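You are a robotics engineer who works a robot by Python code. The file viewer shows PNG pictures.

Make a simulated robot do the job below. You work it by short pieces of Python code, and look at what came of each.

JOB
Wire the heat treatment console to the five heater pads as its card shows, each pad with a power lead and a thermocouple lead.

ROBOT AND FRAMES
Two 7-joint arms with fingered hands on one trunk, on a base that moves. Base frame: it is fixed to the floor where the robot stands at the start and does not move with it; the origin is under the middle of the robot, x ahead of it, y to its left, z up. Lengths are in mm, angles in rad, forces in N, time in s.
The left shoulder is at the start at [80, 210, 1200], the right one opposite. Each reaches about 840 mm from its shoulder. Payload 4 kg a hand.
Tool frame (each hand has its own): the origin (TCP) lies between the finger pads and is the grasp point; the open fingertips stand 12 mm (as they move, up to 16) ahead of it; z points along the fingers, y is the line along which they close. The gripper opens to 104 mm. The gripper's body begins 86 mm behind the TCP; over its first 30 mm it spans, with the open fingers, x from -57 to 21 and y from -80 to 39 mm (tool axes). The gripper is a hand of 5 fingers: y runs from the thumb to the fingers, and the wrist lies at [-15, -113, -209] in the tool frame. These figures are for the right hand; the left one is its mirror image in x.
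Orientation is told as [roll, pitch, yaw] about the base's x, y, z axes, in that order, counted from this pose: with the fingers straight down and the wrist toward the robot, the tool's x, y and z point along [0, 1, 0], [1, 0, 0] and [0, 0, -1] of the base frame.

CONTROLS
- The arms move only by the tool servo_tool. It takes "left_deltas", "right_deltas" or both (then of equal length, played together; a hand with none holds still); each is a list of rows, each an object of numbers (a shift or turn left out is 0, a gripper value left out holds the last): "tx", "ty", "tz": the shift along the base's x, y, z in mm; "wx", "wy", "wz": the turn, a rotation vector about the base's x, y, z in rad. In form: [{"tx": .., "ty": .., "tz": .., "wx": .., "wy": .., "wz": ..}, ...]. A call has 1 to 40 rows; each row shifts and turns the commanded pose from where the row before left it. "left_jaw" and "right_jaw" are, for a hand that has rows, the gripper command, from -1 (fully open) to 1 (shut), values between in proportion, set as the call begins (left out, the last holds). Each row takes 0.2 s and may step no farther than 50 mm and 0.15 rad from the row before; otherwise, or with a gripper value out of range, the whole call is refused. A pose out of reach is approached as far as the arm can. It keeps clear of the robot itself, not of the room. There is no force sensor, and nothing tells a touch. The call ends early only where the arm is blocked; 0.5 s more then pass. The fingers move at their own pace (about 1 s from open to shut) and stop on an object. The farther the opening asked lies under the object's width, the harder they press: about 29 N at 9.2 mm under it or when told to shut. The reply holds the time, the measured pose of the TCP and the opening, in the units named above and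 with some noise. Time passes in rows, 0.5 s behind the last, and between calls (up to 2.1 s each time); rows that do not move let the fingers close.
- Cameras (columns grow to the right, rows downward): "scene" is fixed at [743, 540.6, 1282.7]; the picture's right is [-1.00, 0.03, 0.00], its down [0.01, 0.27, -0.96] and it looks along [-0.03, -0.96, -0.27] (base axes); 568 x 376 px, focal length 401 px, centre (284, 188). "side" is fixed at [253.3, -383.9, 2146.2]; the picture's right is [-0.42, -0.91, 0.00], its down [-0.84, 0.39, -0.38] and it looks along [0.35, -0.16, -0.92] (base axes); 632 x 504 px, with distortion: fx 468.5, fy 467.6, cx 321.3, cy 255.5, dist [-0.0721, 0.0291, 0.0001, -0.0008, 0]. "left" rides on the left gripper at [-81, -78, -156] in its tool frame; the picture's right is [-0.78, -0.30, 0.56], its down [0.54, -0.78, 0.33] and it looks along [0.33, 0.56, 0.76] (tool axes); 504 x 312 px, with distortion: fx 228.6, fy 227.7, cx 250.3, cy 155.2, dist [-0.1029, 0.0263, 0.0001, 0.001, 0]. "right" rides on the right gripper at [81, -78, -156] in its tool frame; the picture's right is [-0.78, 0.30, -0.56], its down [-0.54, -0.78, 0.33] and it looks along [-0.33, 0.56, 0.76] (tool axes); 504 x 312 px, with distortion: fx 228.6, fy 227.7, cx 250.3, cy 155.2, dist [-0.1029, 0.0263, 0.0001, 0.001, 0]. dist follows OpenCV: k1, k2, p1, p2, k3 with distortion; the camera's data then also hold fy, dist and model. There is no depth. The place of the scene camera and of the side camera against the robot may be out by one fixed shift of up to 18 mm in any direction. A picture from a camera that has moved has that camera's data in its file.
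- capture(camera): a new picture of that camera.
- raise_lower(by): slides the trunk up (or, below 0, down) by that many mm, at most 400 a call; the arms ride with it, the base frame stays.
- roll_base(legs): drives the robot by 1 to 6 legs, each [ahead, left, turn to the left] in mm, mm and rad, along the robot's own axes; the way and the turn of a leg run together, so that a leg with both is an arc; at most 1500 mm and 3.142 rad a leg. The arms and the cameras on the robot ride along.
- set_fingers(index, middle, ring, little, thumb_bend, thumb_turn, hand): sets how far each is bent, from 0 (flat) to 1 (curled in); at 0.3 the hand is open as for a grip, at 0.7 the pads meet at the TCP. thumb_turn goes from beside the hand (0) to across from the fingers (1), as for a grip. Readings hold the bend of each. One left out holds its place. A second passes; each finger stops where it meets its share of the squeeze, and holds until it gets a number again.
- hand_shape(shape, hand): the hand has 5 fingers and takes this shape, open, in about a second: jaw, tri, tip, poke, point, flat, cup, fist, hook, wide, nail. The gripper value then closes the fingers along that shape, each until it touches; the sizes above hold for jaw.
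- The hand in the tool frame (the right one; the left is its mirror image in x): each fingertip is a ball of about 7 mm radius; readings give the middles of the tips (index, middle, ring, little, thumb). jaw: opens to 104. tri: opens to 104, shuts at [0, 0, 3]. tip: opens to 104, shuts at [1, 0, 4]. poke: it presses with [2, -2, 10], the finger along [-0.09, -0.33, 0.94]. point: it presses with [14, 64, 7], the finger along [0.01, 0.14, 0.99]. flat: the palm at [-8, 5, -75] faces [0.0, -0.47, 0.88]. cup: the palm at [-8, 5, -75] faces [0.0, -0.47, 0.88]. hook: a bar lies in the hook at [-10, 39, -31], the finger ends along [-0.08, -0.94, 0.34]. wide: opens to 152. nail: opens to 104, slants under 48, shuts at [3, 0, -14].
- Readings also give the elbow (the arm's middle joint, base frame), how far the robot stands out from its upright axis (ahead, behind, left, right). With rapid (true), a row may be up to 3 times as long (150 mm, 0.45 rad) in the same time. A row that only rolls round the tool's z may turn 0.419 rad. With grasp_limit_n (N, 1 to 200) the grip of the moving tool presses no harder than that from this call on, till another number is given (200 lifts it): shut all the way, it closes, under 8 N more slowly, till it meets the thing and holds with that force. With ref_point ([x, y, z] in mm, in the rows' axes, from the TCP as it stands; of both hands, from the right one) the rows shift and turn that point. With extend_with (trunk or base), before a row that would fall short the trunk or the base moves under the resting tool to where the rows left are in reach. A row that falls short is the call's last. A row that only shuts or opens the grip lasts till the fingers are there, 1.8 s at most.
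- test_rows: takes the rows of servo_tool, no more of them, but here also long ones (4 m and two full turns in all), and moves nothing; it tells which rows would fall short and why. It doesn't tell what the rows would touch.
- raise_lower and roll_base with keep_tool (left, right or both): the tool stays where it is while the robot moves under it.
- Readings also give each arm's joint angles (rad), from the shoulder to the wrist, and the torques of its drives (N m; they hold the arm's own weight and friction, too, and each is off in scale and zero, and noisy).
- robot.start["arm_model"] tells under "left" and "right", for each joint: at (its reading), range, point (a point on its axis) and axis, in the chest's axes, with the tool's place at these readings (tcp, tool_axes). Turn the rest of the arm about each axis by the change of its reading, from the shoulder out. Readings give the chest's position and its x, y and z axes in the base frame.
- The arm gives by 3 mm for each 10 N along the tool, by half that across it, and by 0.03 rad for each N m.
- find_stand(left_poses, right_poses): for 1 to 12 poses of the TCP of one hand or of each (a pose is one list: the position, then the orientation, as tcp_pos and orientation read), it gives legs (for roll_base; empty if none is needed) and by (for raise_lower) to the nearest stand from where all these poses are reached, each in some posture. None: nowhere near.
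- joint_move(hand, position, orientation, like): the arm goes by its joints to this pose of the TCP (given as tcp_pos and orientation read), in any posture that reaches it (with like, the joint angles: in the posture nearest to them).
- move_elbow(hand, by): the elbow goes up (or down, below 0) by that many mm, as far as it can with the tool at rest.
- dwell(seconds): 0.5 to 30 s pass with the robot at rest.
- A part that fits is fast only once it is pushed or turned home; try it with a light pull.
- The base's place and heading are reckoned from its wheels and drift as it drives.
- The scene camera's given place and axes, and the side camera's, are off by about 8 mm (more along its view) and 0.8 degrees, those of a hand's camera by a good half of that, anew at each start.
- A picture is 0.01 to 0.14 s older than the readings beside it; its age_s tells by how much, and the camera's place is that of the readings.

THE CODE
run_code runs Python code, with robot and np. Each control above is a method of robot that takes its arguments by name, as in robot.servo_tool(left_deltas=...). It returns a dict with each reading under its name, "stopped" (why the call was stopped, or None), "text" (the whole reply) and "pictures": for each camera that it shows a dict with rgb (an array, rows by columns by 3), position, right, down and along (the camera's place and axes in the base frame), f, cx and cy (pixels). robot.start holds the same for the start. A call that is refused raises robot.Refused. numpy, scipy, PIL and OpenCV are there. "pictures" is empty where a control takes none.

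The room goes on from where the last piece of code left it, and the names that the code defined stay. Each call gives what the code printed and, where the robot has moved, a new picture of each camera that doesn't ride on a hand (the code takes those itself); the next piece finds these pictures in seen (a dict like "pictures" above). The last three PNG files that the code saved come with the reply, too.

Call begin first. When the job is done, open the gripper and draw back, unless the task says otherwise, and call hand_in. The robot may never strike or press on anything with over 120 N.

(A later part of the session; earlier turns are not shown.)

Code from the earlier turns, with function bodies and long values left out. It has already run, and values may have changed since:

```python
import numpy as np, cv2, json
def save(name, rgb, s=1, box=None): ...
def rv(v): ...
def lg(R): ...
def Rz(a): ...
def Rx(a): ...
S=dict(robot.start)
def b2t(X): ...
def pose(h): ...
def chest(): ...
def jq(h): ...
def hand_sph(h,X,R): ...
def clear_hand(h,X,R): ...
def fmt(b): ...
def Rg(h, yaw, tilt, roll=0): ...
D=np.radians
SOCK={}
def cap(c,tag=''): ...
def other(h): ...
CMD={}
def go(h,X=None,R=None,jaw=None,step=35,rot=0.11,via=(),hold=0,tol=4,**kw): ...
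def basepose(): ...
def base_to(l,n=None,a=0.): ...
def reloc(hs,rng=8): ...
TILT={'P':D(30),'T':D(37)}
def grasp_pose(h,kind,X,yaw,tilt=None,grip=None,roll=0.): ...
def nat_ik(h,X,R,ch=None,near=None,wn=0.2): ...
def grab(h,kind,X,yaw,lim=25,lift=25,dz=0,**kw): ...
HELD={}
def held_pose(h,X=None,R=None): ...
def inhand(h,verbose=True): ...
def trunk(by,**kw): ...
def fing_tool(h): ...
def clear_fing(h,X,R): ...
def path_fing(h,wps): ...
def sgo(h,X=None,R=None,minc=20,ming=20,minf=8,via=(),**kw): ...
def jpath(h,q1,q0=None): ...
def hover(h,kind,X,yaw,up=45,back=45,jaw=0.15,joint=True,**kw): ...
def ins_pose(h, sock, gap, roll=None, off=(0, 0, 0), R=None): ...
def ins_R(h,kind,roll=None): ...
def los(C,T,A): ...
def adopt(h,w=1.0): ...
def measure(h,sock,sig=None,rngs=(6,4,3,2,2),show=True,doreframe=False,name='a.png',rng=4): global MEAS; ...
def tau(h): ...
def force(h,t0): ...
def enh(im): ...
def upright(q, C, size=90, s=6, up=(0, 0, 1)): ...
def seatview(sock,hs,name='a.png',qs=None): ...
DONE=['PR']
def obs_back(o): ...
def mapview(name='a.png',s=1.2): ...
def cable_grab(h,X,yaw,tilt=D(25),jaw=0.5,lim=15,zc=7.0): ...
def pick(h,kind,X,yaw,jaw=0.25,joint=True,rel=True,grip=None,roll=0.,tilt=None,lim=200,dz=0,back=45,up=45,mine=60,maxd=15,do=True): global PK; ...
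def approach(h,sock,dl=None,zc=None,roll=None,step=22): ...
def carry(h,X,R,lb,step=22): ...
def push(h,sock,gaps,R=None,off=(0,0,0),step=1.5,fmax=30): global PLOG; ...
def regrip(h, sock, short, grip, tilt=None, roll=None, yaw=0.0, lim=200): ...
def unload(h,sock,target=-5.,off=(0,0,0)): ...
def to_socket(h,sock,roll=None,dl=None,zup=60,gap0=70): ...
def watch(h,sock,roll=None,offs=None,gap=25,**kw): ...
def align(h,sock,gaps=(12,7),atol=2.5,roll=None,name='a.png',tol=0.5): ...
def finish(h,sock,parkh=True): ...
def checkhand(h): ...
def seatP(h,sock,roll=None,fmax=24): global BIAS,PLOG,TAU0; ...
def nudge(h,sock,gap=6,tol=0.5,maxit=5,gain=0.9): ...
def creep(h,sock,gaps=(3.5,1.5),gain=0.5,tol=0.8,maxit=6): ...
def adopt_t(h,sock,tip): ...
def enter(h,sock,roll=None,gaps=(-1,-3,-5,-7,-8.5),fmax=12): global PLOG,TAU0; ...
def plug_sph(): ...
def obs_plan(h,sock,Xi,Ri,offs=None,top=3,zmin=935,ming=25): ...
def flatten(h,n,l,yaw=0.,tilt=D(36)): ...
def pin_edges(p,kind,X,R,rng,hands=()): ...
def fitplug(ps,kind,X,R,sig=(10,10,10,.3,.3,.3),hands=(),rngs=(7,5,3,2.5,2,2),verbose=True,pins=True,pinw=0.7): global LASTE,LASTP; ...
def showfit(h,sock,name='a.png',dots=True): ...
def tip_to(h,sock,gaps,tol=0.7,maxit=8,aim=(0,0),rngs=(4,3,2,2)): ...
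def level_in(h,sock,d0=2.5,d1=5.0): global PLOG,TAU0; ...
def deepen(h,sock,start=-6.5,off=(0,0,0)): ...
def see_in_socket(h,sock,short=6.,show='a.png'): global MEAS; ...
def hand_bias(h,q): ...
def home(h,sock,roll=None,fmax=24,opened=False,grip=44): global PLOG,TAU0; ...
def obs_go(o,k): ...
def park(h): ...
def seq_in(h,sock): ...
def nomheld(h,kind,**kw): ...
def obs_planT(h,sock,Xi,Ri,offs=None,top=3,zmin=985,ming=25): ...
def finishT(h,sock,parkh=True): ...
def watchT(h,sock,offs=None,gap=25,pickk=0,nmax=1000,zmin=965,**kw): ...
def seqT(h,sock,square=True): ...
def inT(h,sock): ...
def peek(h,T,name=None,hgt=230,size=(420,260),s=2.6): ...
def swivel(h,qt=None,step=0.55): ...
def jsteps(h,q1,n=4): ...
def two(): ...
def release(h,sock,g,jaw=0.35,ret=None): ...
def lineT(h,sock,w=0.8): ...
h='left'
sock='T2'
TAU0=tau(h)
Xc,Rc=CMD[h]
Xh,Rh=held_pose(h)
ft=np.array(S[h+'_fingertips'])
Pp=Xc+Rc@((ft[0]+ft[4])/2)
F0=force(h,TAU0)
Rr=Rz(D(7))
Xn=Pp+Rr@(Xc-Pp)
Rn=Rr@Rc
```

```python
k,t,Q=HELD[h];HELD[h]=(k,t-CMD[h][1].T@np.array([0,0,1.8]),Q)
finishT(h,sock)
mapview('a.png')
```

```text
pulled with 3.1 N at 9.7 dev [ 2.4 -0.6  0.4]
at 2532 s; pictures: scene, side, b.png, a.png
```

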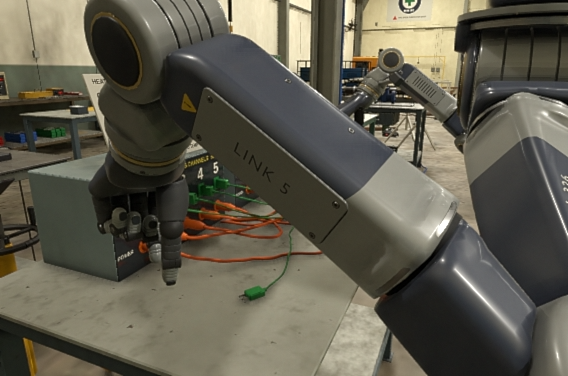

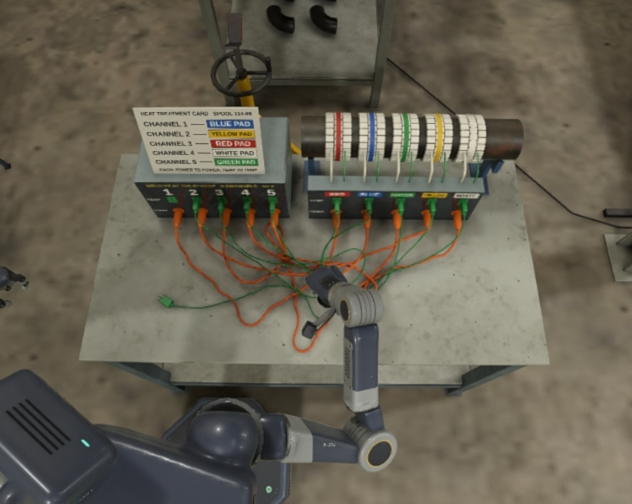

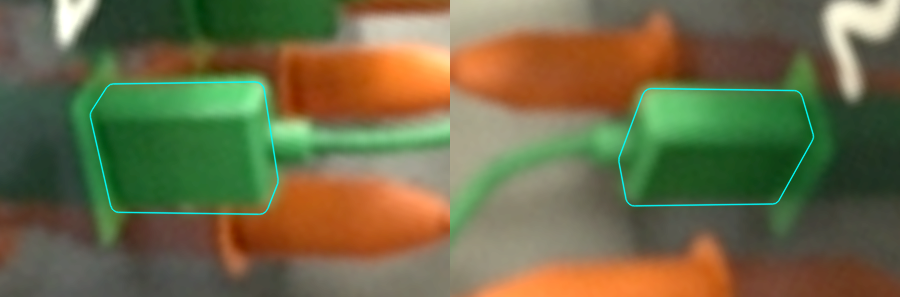

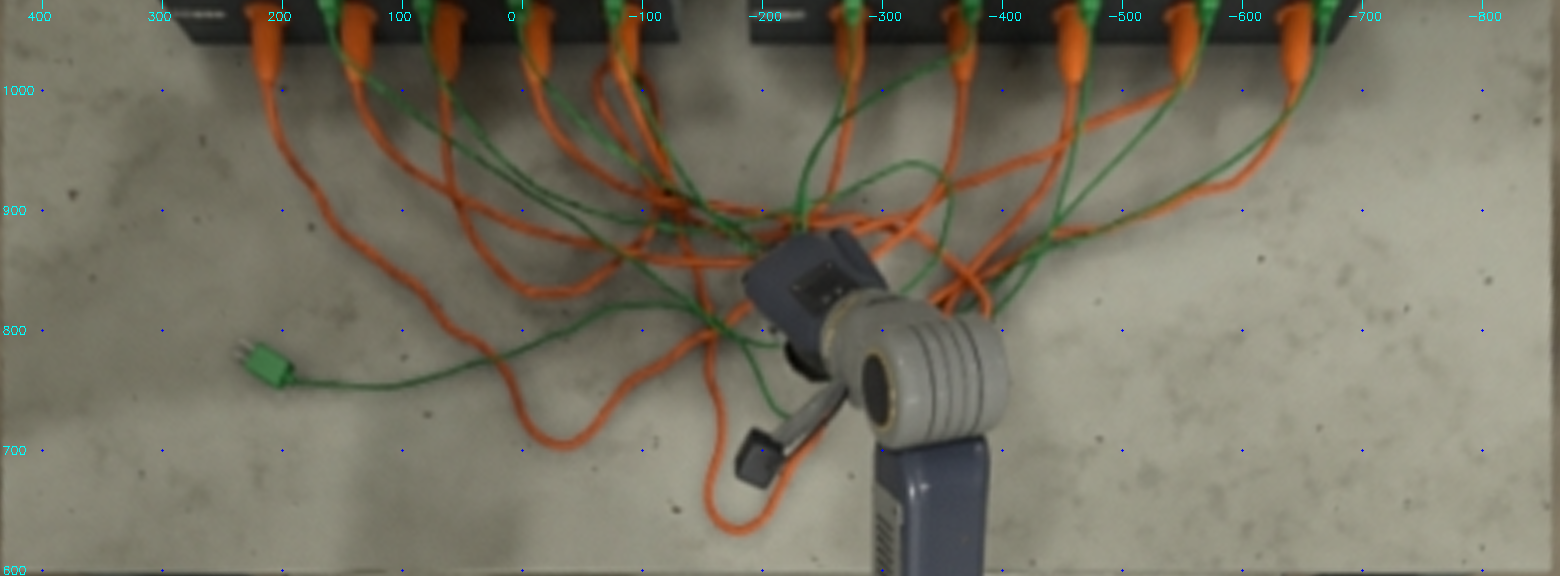

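```python
h='left';ch0=chest()
Xg,R=grasp_pose(h,'T',(780,230),D(58))
for n in (220,270,320):
    for l in (-450,-380,-300,-220,-150):
        b=nat_ik(h,Xg,R,ch=(np.array([n,l,1258.]),ch0[1]));print(n,l,fmt(b) if b else None)
```

```text
220 -450 None
220 -380 q=[0.5, 1.0, -0.53, 0.38, -0.44, -1.45, 2.67] m=0.33 cl=113 cb=141 el=[508.0, -44.0, 1081.0]
220 -300 q=[0.23, 0.84, 0.07, 0.63, -0.93, -1.56, 2.6] m=0.40 cl=113 cb=91 el=[503.0, -43.0, 1042.0]
220 -220 q=[-0.06, 0.8, 0.41, 0.73, -1.16, -1.63, 2.62] m=0.38 cl=113 cb=60 el=[500.0, -30.0, 1035.0]
220 -150 q=[-0.25, 0.81, 0.55, 0.74, -1.24, -1.7, 2.7] m=0.30 cl=113 cb=48 el=[495.0, -1.0, 1039.0]
270 -450 q=[0.67, 0.92, -0.4, 0.52, -0.58, -1.37, 2.52] m=0.48 cl=113 cb=141 el=[523.0, -93.0, 1060.0]
270 -380 q=[0.55, 0.75, -0.28, 0.78, -0.69, -1.53, 2.5] m=0.48 cl=113 cb=107 el=[509.0, -64.0, 1026.0]
270 -300 q=[0.04, 0.67, 0.47, 0.95, -1.16, -1.51, 2.42] m=0.50 cl=107 cb=47 el=[521.0, -91.0, 1011.0]
270 -220 q=[-0.46, 0.87, 1.29, 1.03, -1.73, -1.34, 2.47] m=0.53 cl=113 cb=45 el=[542.0, -127.0, 1060.0]
270 -150 q=[0.41, 1.38, -2.21, 1.04, 1.29, -1.7, -2.71] m=0.30 cl=113 cb=175 el=[616.0, 194.0, 1212.0]
320 -450 q=[0.88, 0.77, -0.64, 0.84, -0.46, -1.47, 2.47] m=0.53 cl=113 cb=136 el=[515.0, -79.0, 1030.0]
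320 -380 q=[0.57, 0.57, -0.15, 1.05, -0.8, -1.53, 2.37] m=0.48 cl=94 cb=77 el=[521.0, -88.0, 995.0]
320 -300 q=[0.42, 0.47, -0.16, 1.2, -0.81, -1.7, 2.45] m=0.31 cl=87 cb=50 el=[505.0, -38.0, 981.0]
320 -220 q=[-0.63, 1.04, 1.75, 1.28, -2.03, -1.06, 2.44] m=0.56 cl=113 cb=49 el=[597.0, -178.0, 1108.0]
320 -150 q=[0.51, 1.41, -2.25, 1.28, 1.29, -1.71, -2.55] m=0.30 cl=113 cb=183 el=[653.0, 218.0, 1221.0]
at 2532 s; pictures: none, as the robot has not moved
```

```python
base_to(-390,300)
mapview('b.png')
pick(h,'T',(780,230),D(58),lim=25,jaw=0.28,do=False)
print(PK,np.degrees(PK[1]))
```

```text
base [302.684, -395.705, -0.003] dt 4.1
q=[0.18, 0.55, 0.41, 1.22, -1.07, -1.5, 2.2] m=0.51 cl=97 cb=39 el=[524.0, -163.0, 992.0]
loc2 left no match
reloc failed
loc2 left no match
fit [776.2 232.5 866.7] axis [0.513, 0.858, -0.006] [83] [48]
yaw 59.1
look first
(array([776.2, 232.5, 866.7]), np.float64(1.0317677793606783)) 59.11593919495199
at 2542 s; pictures: scene, side, b.png, a.png
```

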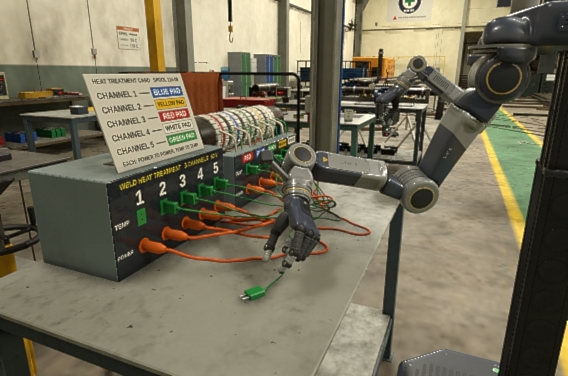

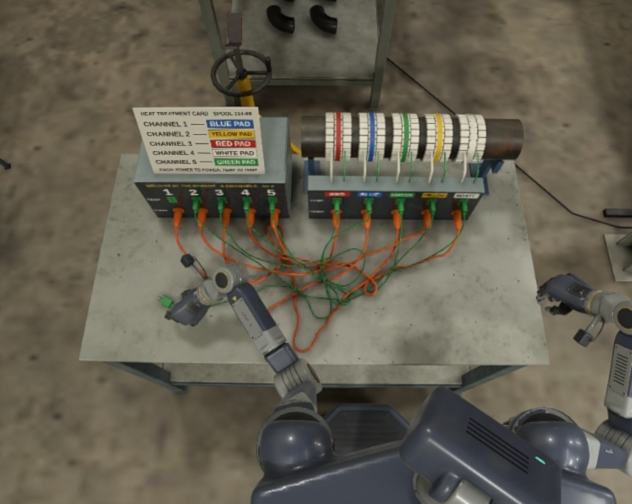

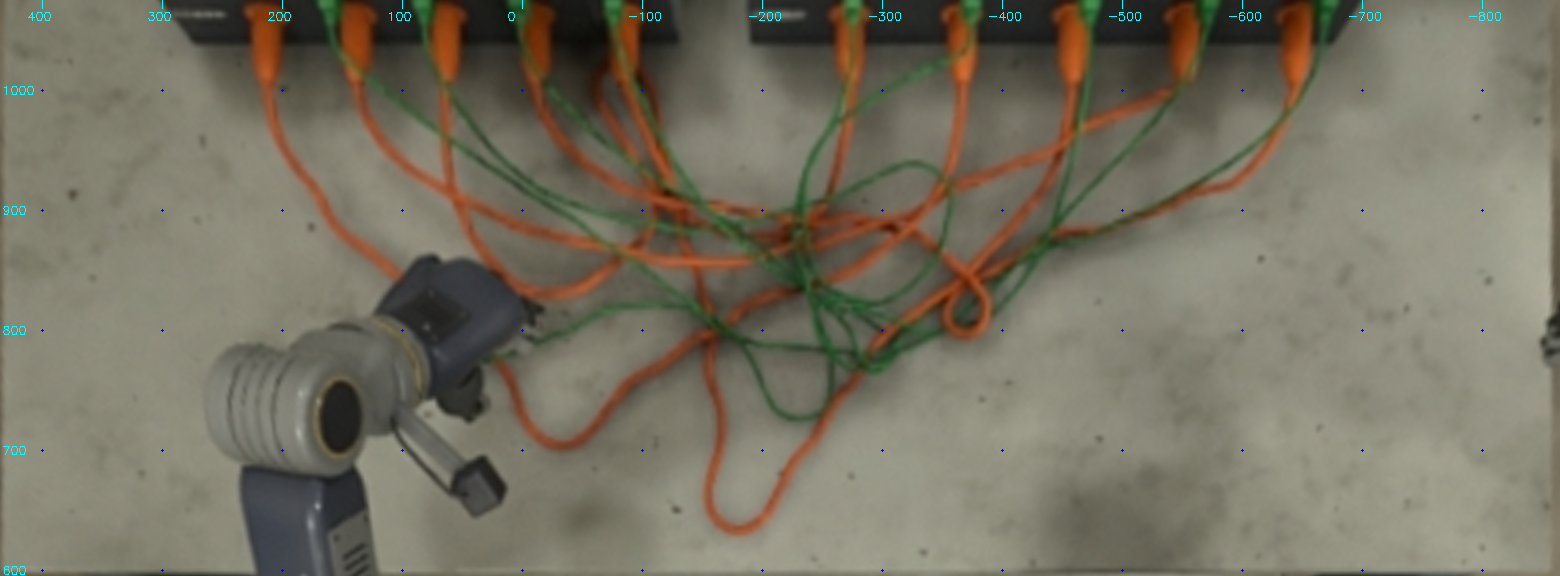

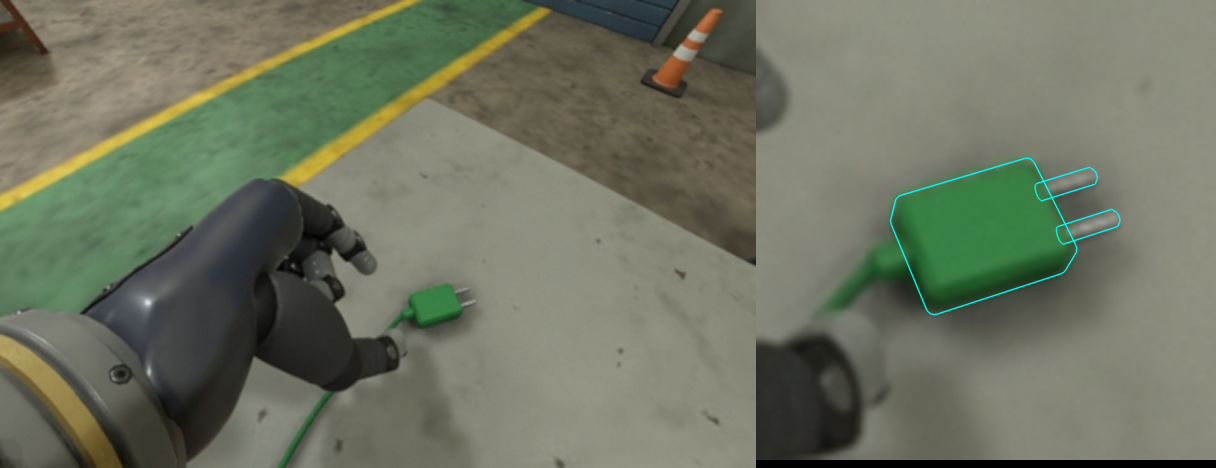

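```python
grab(h,'T',*PK,lim=25,dz=-1);checkhand(h);print(HELD[h],jq(h),b2t(S['left_elbow']))
```

```text
down err [-0.7  0.1  2.2]
width 18.1 [[-0.6, 15.8, 4.2], [7.8, -4.2, -52.7], [-0.7, -16.7, 3.0]]
width 19.7 [[-0.8, 17.0, 4.4], [8.6, -1.6, -58.8], [-1.0, -17.4, 2.9]]
in hand: shift [-0.7 -1.2 -0.3] turn deg [ 1.7  2.2 -1.2] edges 58 w 19.7
('T', array([-13.7,  -0.3,  14.3]), array([[-0.8,  0. , -0.6],
       [-0. ,  1. ,  0. ],
       [ 0.6,  0. , -0.8]])) [ 0.3  0.7  0.4  1.  -1.1 -1.4  2.2] [ 552.4 -144.6 1015.1]
at 2548 s; pictures: scene, side, p.png
```

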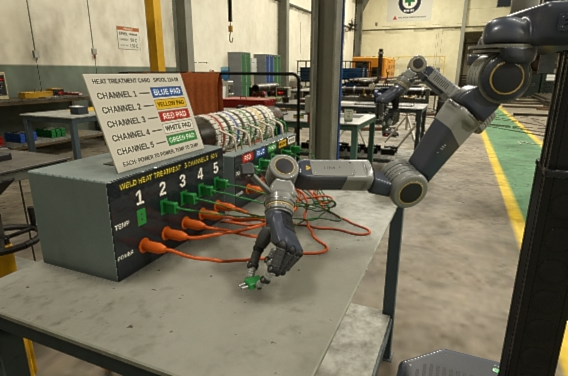

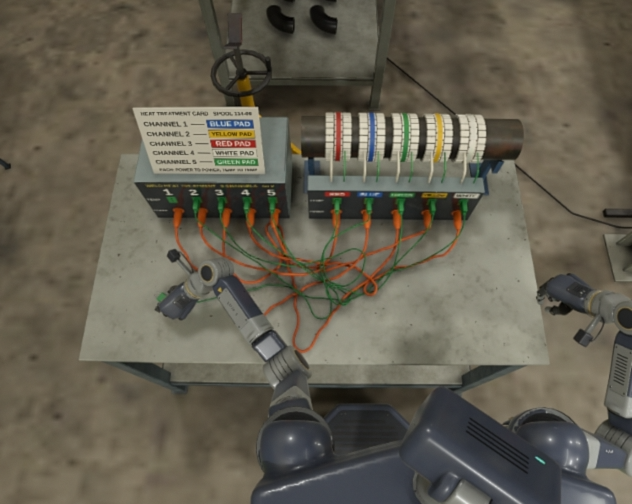

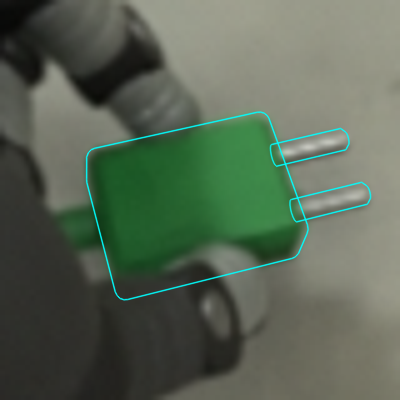

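```python
X,R=CMD[h];print(X)
R1=Rg(h,D(62),TILT['T'])
sgo(h,X+[20,-40,40],R1,step=10)
base_to(-280,320)
X,R=CMD[h];sgo(h,[850,300,940],R1,step=8,hold=2)
im,Xf,Rf=inhand(h);save('c.png',im);save('a.png',two());mapview('b.png');print(jq(h))
```

```text
[765.5 215.3 894.9]
base [321.475, -281.031, -0.003] dt 2.5
in hand: shift [ 0.8 -0.1 -0. ] turn deg [-1.5 -0.5  1. ] edges 60 w 19.0
[ 0.2  0.9  0.4  0.8 -1.2 -1.5  2.4]
at 2554 s; pictures: scene, side, c.png, a.png, b.png
```

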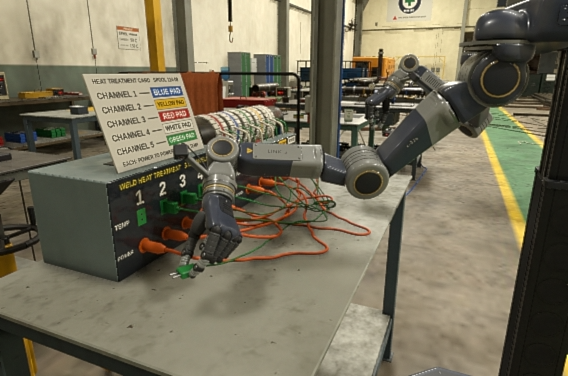

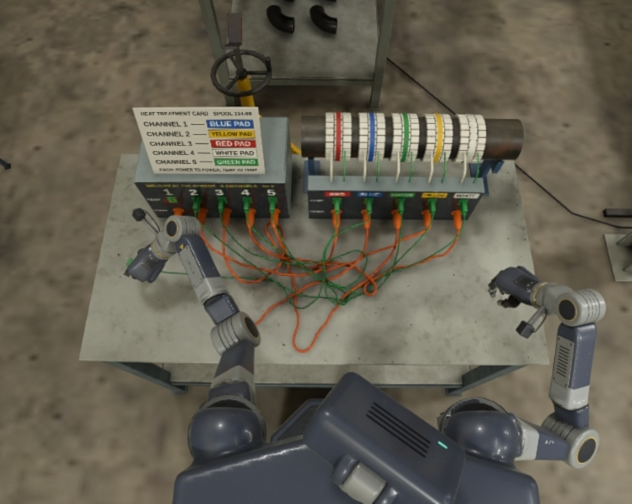

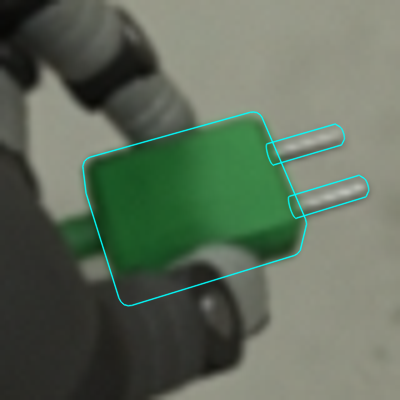

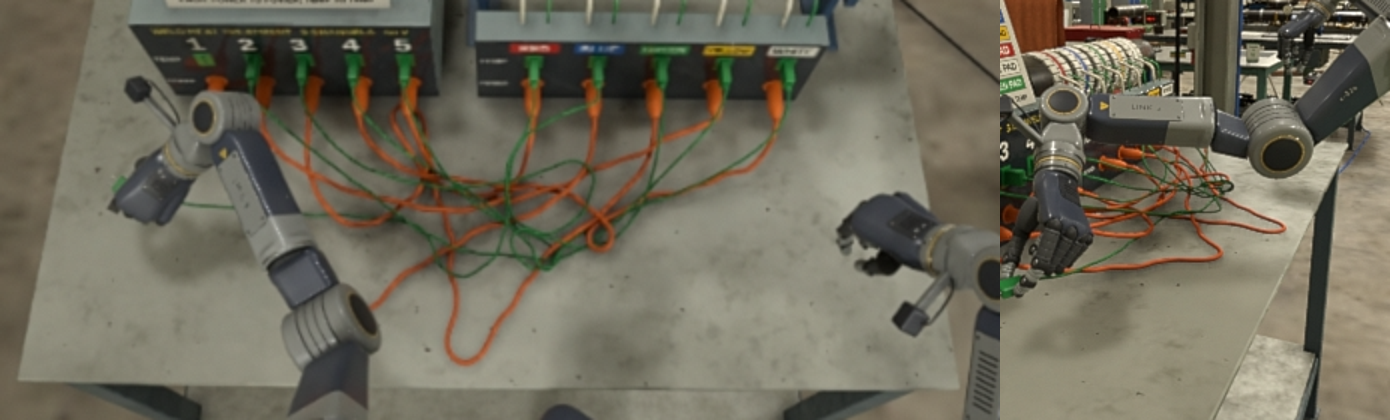

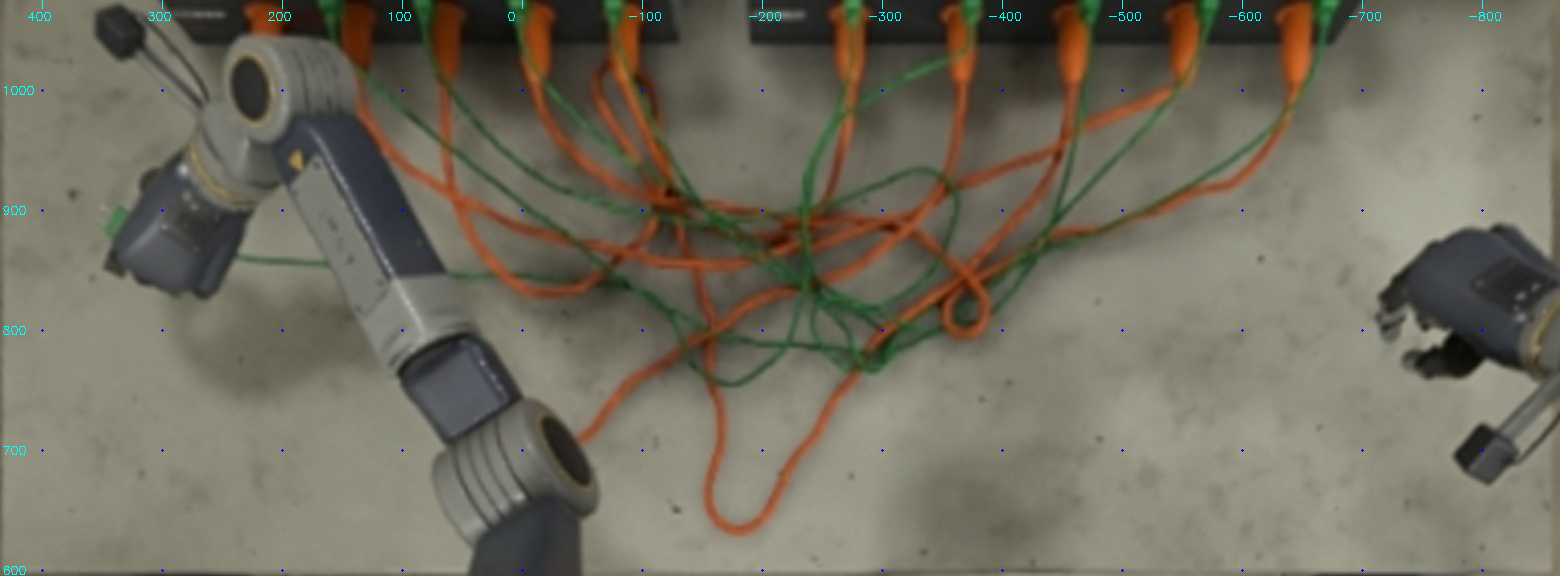

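```python
X,R=CMD[h]
base_to(-240,320)
sgo(h,[870,340,960],R,step=8,hold=2)
im,Xf,Rf=inhand(h);save('a.png',two())
sgo(h,[850,250,1010],R,step=12)
sock='T1';Xi,Ri=ins_pose(h,sock,70);print(Xi)
Xt=np.array([880,215,1030.]);X0,Ra=CMD[h];w=lg(Ri@Ra.T);print(np.degrees(w))
ch0=chest();l0=basepose()[1]
for i in range(0,5):
    Xk=X0+(Xt-X0)*i/4;Rk=rv(w*i/4)@Ra;li=l0+(208-l0)*i/4
    print(li,fmt(nat_ik(h,Xk,Rk,ch=(np.array([320,li,1258.]),ch0[1]))))
print(jq(h))
```

```text
base [315.171, -235.161, -0.001] dt 1.9
in hand: shift [ 0.5 -0.4  0. ] turn deg [0.4 0.8 0.3] edges 60 w 18.9
[936.5 201.2 974.7]
[-80.3 -48.3 -48.3]
-235.11507570280494 q=[-0.25, 1.11, 1.06, 1.01, -1.77, -1.52, 2.25] m=0.49 cl=119 cb=92 el=[650.0, -104.0, 1116.0]
-124.33630677710372 q=[-0.57, 1.23, 1.28, 1.42, -1.55, -1.46, 1.94] m=0.54 cl=187 cb=70 el=[623.0, -80.0, 1151.0]
-13.557537851402486 q=[-0.79, 1.33, 1.42, 1.66, -1.24, -1.49, 1.71] m=0.52 cl=241 cb=43 el=[589.0, -21.0, 1184.0]
97.22123107429874 q=[0.32, 0.59, -0.45, 1.78, 0.48, -1.78, 2.75] m=0.23 cl=95 cb=65 el=[539.0, 366.0, 998.0]
207.99999999999997 q=[0.39, 0.49, -0.69, 1.7, 0.77, -1.24, 2.67] m=0.33 cl=107 cb=60 el=[511.0, 481.0, 986.0]
[ 0.   0.9  0.4  1.  -1.2 -1.8  2.3]
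at 2560 s; pictures: scene, side, a.png
```

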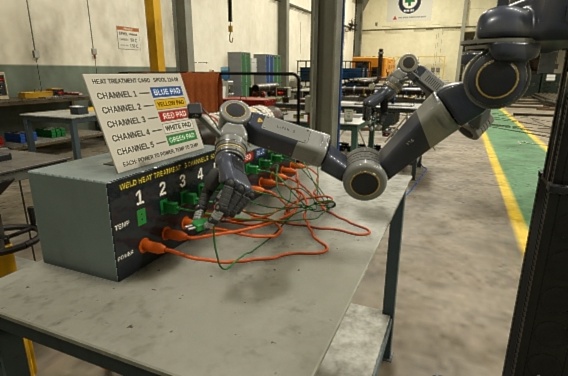

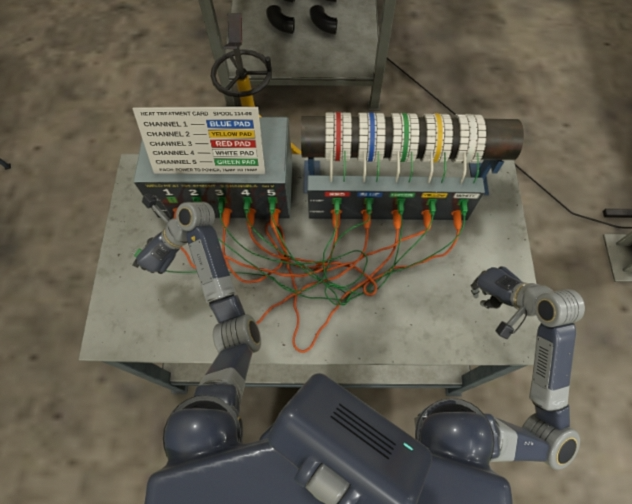

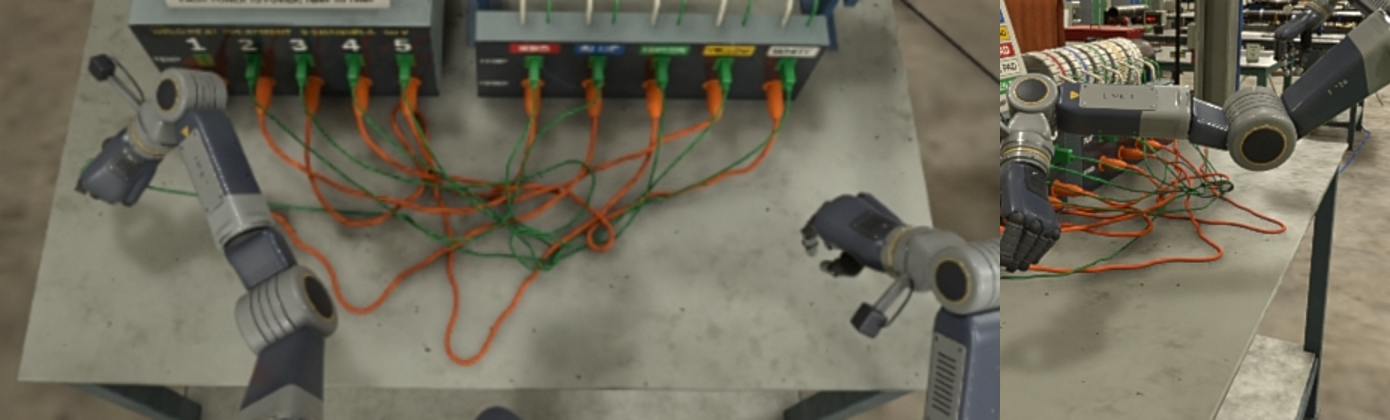

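```python
R1=Rx(D(-15))@Rg(h,D(5),TILT['T'])
carry(h,np.array([850,240,1010.]),R1,0.,step=18);print(jq(h),b2t(S['left_elbow']),S[h+'_gripper_width'])
R2=Rx(D(-55))@Rg(h,D(-5),TILT['T'])
carry(h,np.array([870,225,1020.]),R2,120.,step=18);print(jq(h),b2t(S['left_elbow']),S[h+'_gripper_width'])
im,Xf,Rf=inhand(h);save('c.png',im);save('a.png',two())
```

```text
base [321.412, -126.914, 0.0] dt 2.4
base [318.297, 5.303, 0.0] dt 2.5
[-0.4  0.5  0.3  1.8 -0.7 -1.8  1.7] [508.6 163.1 982.6] 19.4
base [320.444, 120.666, -0.003] dt 2.4
[-0.5  0.5  0.5  1.9 -0.  -1.7  2. ] [506.6 259.5 986.6] 20.1
in hand: shift [ 0.4  0.5 -3.3] turn deg [ 0.6  1.  -0.1] edges 55 w 20.1
at 2575 s; pictures: scene, side, c.png, a.png
```

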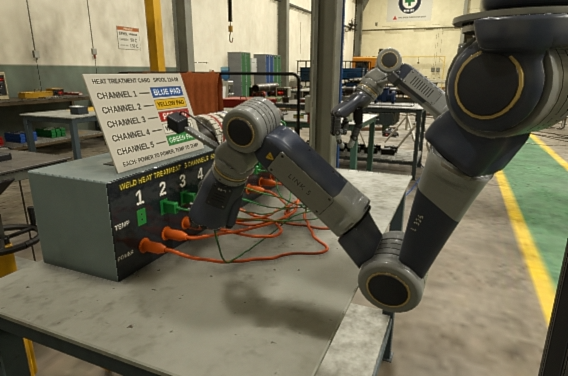

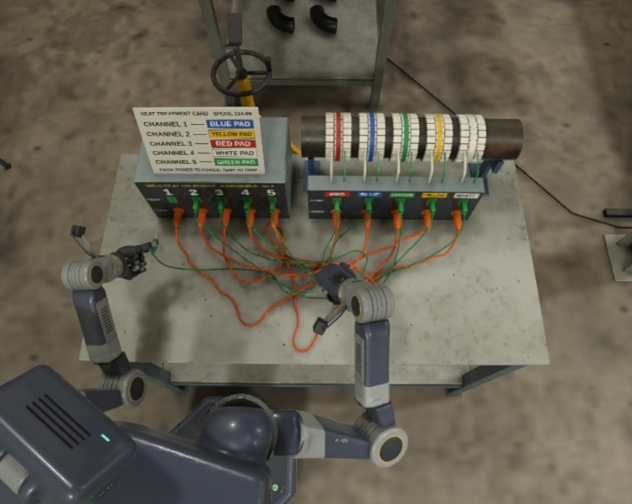

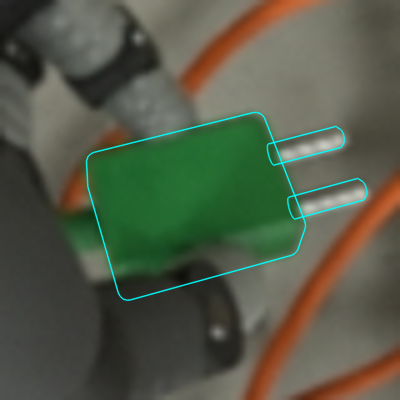

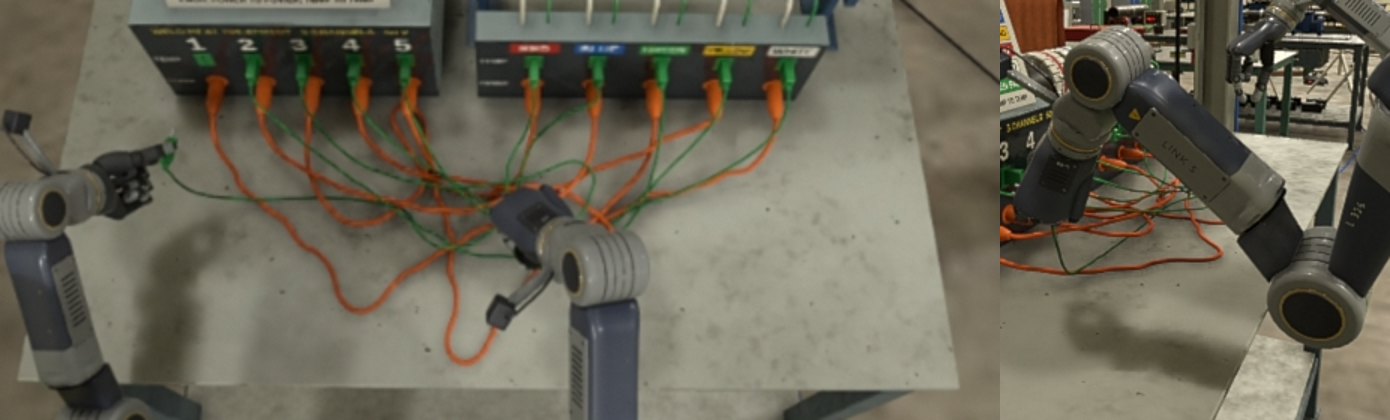

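```python
X,R=ins_pose(h,sock,70)
carry(h,X+[-20,0,35],R,205.,step=15);print(jq(h),b2t(S['left_elbow']),S[h+'_gripper_width'])
reloc([h],rng=14)
X,R=ins_pose(h,sock,45);sgo(h,X+[0,0,8],R,step=10,hold=2,minc=10)
o='right';Xi,Ri=ins_pose(h,sock,-14)
offs=[(dn,-dl,dz) for dn in(-100,-125,-150) for dl,dz in((80,170),(110,130),(110,180),(150,160),(130,150),(150,210))]
c=obs_planT(h,sock,Xi,Ri,offs=offs,top=3,zmin=1000)
k=c[0];obs_go(o,k);reloc([h,o],rng=10)
X,R=ins_pose(h,sock,27);sgo(h,X,R,step=8,hold=2,minc=10)
measure(h,sock,doreframe=False,rng=5,sig=(4,4,5,.06,.25,.1),rngs=(10,8,6,4,3,2,2));print(jq(h),b2t(S['left_elbow']))
```

```text
base [321.208, 208.018, 0.009] dt 2.4
[-0.6  0.6  0.7  1.5  0.4 -1.4  2.2] [504.3 319.  996.2] 20.2
loc2 left 12  med 0.06 max 0.21 [ 5.1 -8.6  1.2] [ 0.7 -0.7 -3.9]
reframe [-4.1  9.1 -0.3] yaw 0.0028
-0.29 [ 896.2  135.2 1010. ] q=[0.57, 1.01, -1.01, 1.2, 1.37, -1.33, 1.07] m=0.68 cl=138 cb=148 el=[604.0, -160.0, 1089.0] c 87 g 37 [-100. -150.  210.] (300, 70)
-0.3 [ 908.9  122.9 1002.3] q=[0.58, 0.99, -1.01, 1.31, 1.13, -1.34, 1.39] m=0.67 cl=157 cb=146 el=[599.0, -159.0, 1082.0] c 88 g 37 [-100. -150.  210.] (340, 100)
-0.3 [ 892.2  166.3 1030.3] q=[0.57, 0.97, -1.02, 1.33, 1.34, -1.28, 1.51] m=0.73 cl=159 cb=143 el=[596.0, -157.0, 1078.0] c 103 g 31 [-100. -150.  210.] (300, 70)
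loc2 left 11  med 0.09 max 0.20 [ 1.1 -0.2 -1. ] [-1.6  0.4  0.5]
loc2 right 6 L1 L2 L3 H0 H1 tc med 0.10 max 0.13 [ 1.4  1.1 -1.1] [ 3.5 -0.1  0.6]
reframe [-1.3 -0.5  0.2] yaw -0.0004
loc [(8, [-0.5, -0.5, -0.2]), (6, [0.0, 0.8, -0.6])] TIP [-29.3  -1.3  -0.1] yaw -0.7 pitch 2.5 roll 1.7 hand-cmd [-2.5  1.2 -1.6] edges [52, 35] w 20.2
[-0.5  0.7  0.7  1.2  0.4 -1.3  2. ] [ 549.7  309.7 1011.9]
at 2586 s; pictures: scene, side, a.png
```

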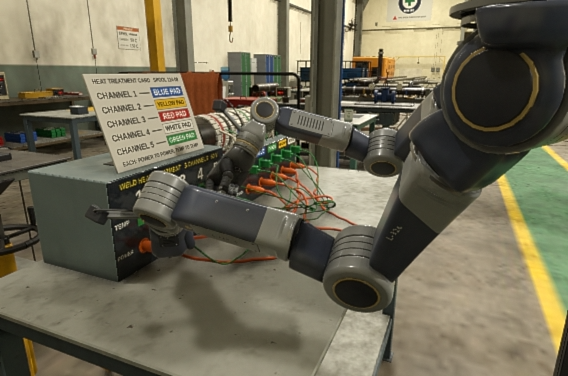

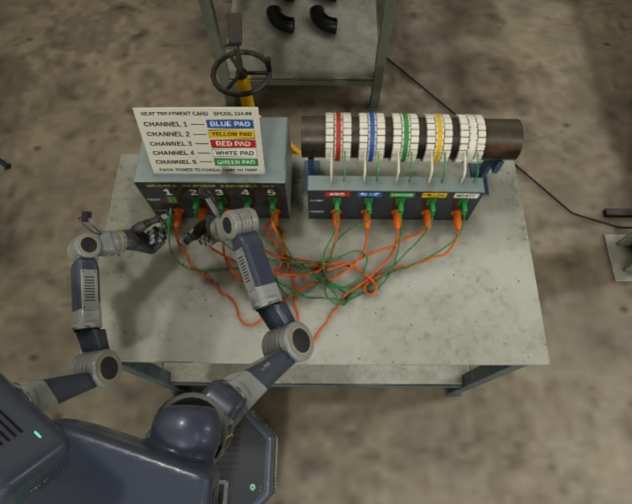

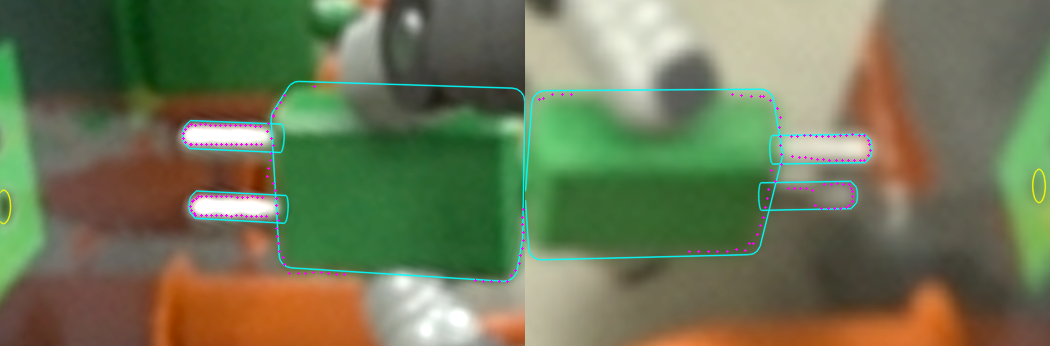

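```python
lineT(h,sock,w=1.0);print(jq(h),b2t(S['left_elbow']))
```

```text
clear at seat 33
loc [(4, [0.3, -0.1, -1.0]), (7, [0.0, 0.9, -0.4])] TIP [-17.5   1.2  -0.3] yaw 1.4 pitch -1.5 roll 0.1 hand-cmd [-1.9  1.7 -0.8] edges [55, 35] w 20.2
loc [(4, [-0.2, -1.2, -1.0]), (6, [0.1, 0.9, -0.5])] TIP [-10.7   0.5  -0.4] yaw 1.3 pitch -0.8 roll 0.4 hand-cmd [-1.1  1.7 -1.2] edges [57, 37] w 20.2
loc [(4, [0.4, -0.4, -0.5]), (6, [0.0, 0.9, -0.6])] TIP [-6.9  0.  -1. ] yaw 0.3 pitch -1.6 roll 1.3 hand-cmd [-1.4  2.  -1.6] edges [57, 37] w 20.2
loc [(3, [0.4, -0.7, 0.2]), (6, [-0.0, 0.9, -0.5])] TIP [-3.7 -0.1 -0.9] yaw 0.1 pitch -1.8 roll 1.8 hand-cmd [-1.8  1.9 -1.9] edges [51, 37] w 20.2
loc [(4, [0.4, -0.7, -0.3]), (6, [0.0, 1.0, -0.5])] TIP [-2.9  0.5  0.3] yaw 0.8 pitch -1.6 roll 1.0 hand-cmd [-1.7  2.4 -1.1] edges [51, 38] w 20.2
[-0.5  0.8  0.7  1.1  0.3 -1.3  2.1] [ 580.   307.7 1031.5]
at 2591 s; pictures: scene, side, a.png
```

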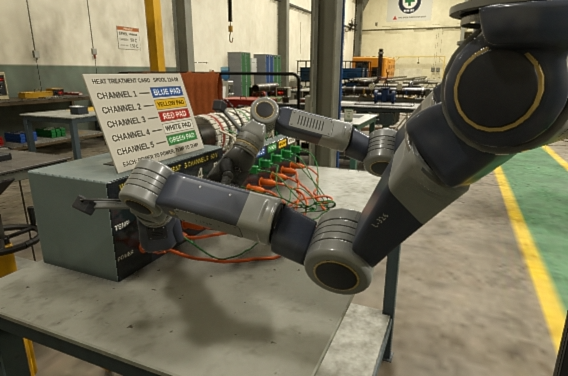

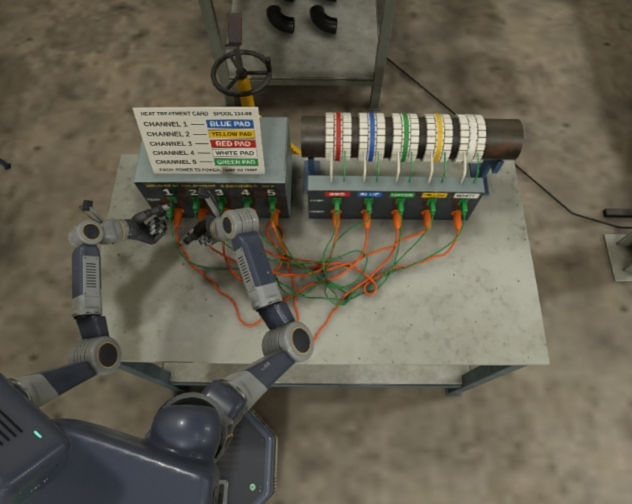

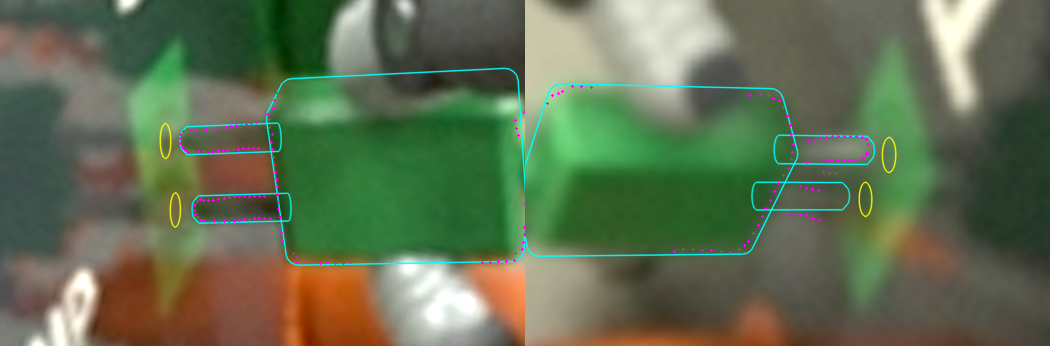

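```python
print(inT(h,sock))
```

```text
depth:dev/F 0:-1.0/0(-0,-0) 2:-1.7/1(-1,-1) 4:-1.8/3(-1,-0) 6:-3.0/4(-1,0) 8:-2.8/4(-1,0) w 18.8 [[-1.1, 16.8, 4.2], [-1.6, -15.6, 1.7]]
loc [(3, [-0.7, -0.1, -1.1]), (5, [0.0, 0.9, -0.6])] TIP [ 7.1 -0.6 -0.2] yaw -1.1 pitch -0.6 roll 0.5 hand-cmd [-2.4  2.  -0.7] edges [50, 28] w 18.8
depth:dev/F 10:-3.1/6(-1,0) 11:-4.4/7(-1,0) 12:-2.9/9(-1,-0) 14:-4.3/11(-2,-0) 16:-3.8/10(-1,-1) 17:-5.7/11(-1,-1) 18:-4.1/12(-1,-0) 20:-7.0/13(-1,0) 22:-8.1/15(-1,1) LIMIT w 18.0 [[0.0, 15.9, 4.1], [0.0, -16.0, 2.2]]
in socket: face [ 0.8 -9.2  0.7] tail [-23.4  -2.8   1.2] edges [17, 37]
True
at 2604 s; pictures: scene, side, a.png, b.png
```

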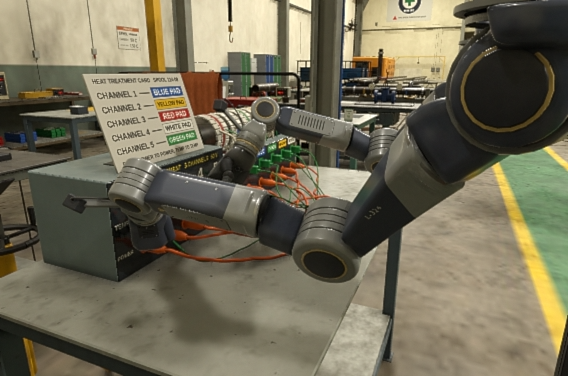

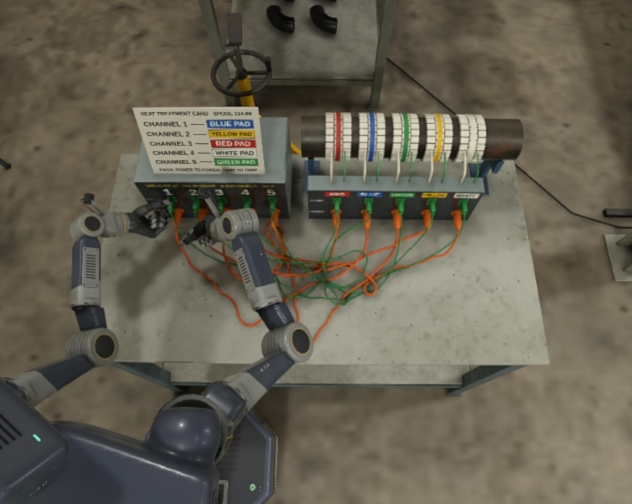

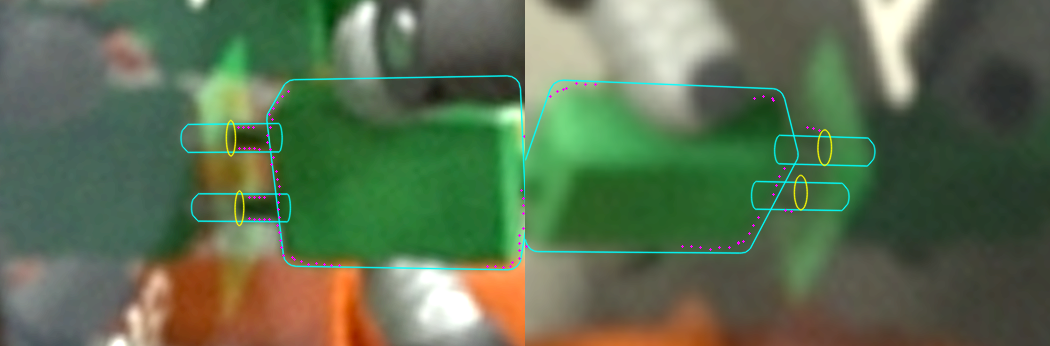

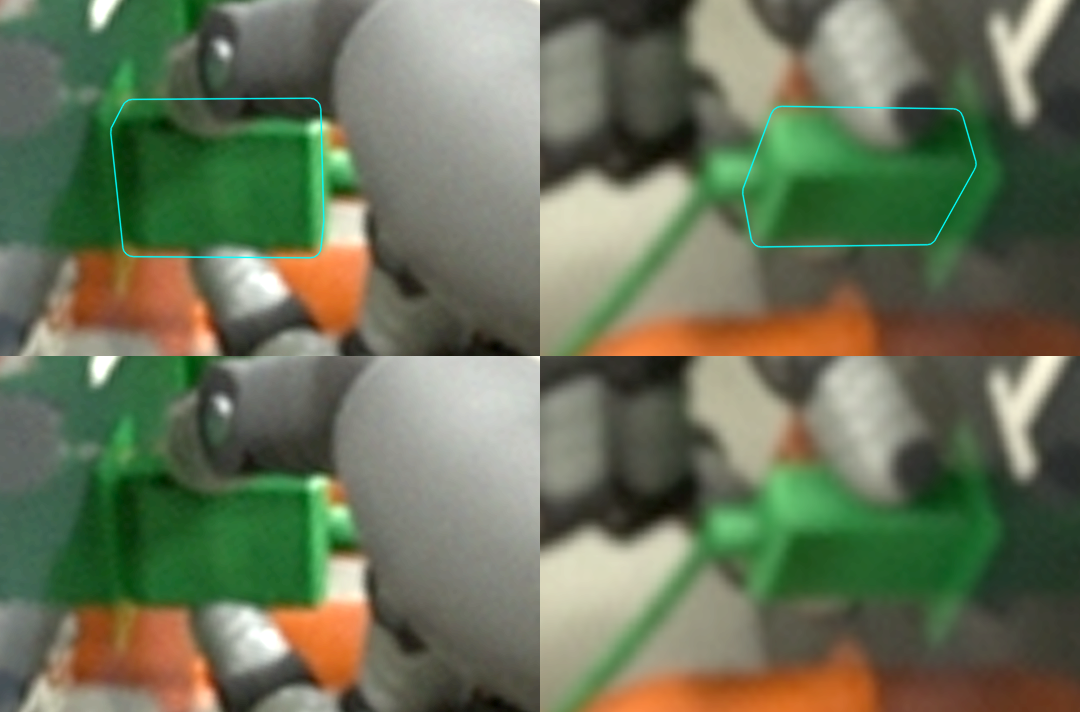

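```python
finishT(h,sock,parkh=False)
print(jq(h),b2t(S['left_elbow']),pose(h)[0],DONE,len(DONE))
```

```text
pulled with 3.4 N at 10.4 dev [ 1.4  1.7 -0.6]
go left off by [-2.6  3.2  2. ] 0.002
[-0.6  0.6  0.7  1.8  0.3 -1.8  2.3] [ 535.8  307.6 1007.3] [ 887.5  237.9 1079.5] ['PR', 'PG', 'P5', 'PW', 'P4', 'P3', 'P2', 'PY', 'PB', 'P1', 'TW', 'T4', 'TG', 'TB', 'T3', 'TR', 'T5', 'TY', 'T2', 'T1'] 20
at 2617 s; pictures: scene, side, b.png
```

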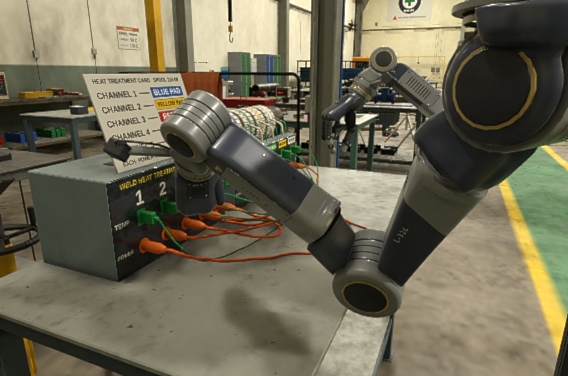

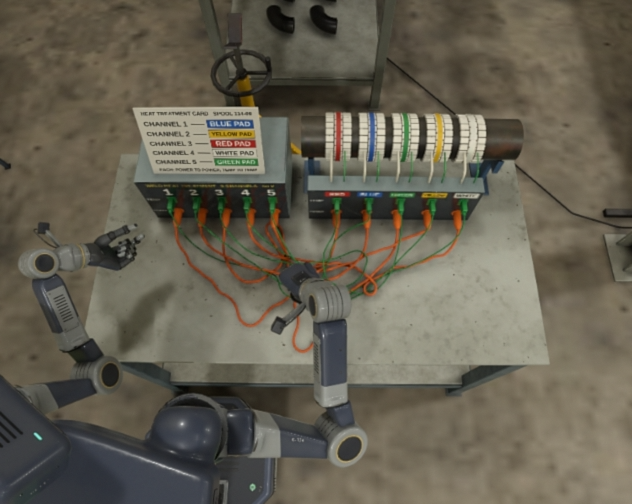

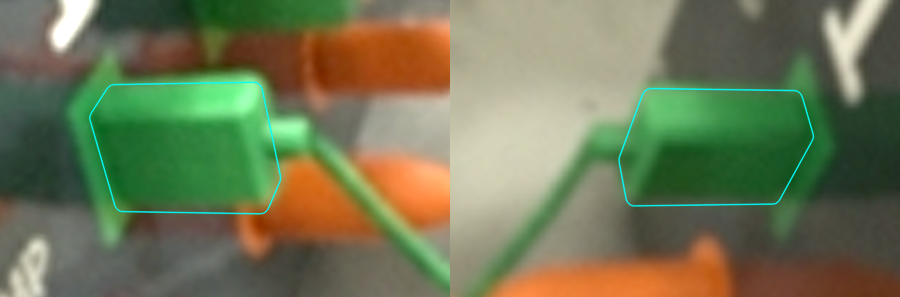

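```python
h='left'
X,R=CMD[h];sgo(h,[945,X[1],1085],R,step=12,hold=2)
print('lowest',np.min(hand_sph(h,*CMD[h])[0][:,2]-hand_sph(h,*CMD[h])[1]),'clear',clear_hand(h,*CMD[h]),clear_hand(h,CMD[h][0]-[0,400,0],R),clear_hand(h,CMD[h][0]-[0,800,0],R))
SHOTS=[]
def shot():
    reloc([h],rng=14);p=cap(h);SHOTS.append(p);return p
p=shot();print(p['position']);save('a.png',p['rgb'],2)
```

```text
lowest 1049.8052506098682 clear 116.19735790850527 114.9778468797279 120.18282941951833
loc2 left 6 L1 L2 L4 L5 H0 H1 med 0.08 max 0.56 [ 1.8 -0.5  0.6] [ 1.6  0.4 -1.1]
reframe [-1.3  0.4 -0. ] yaw 0.0008
[ 915.6  418.5 1170.2]
at 2619 s; pictures: scene, side, a.png
```

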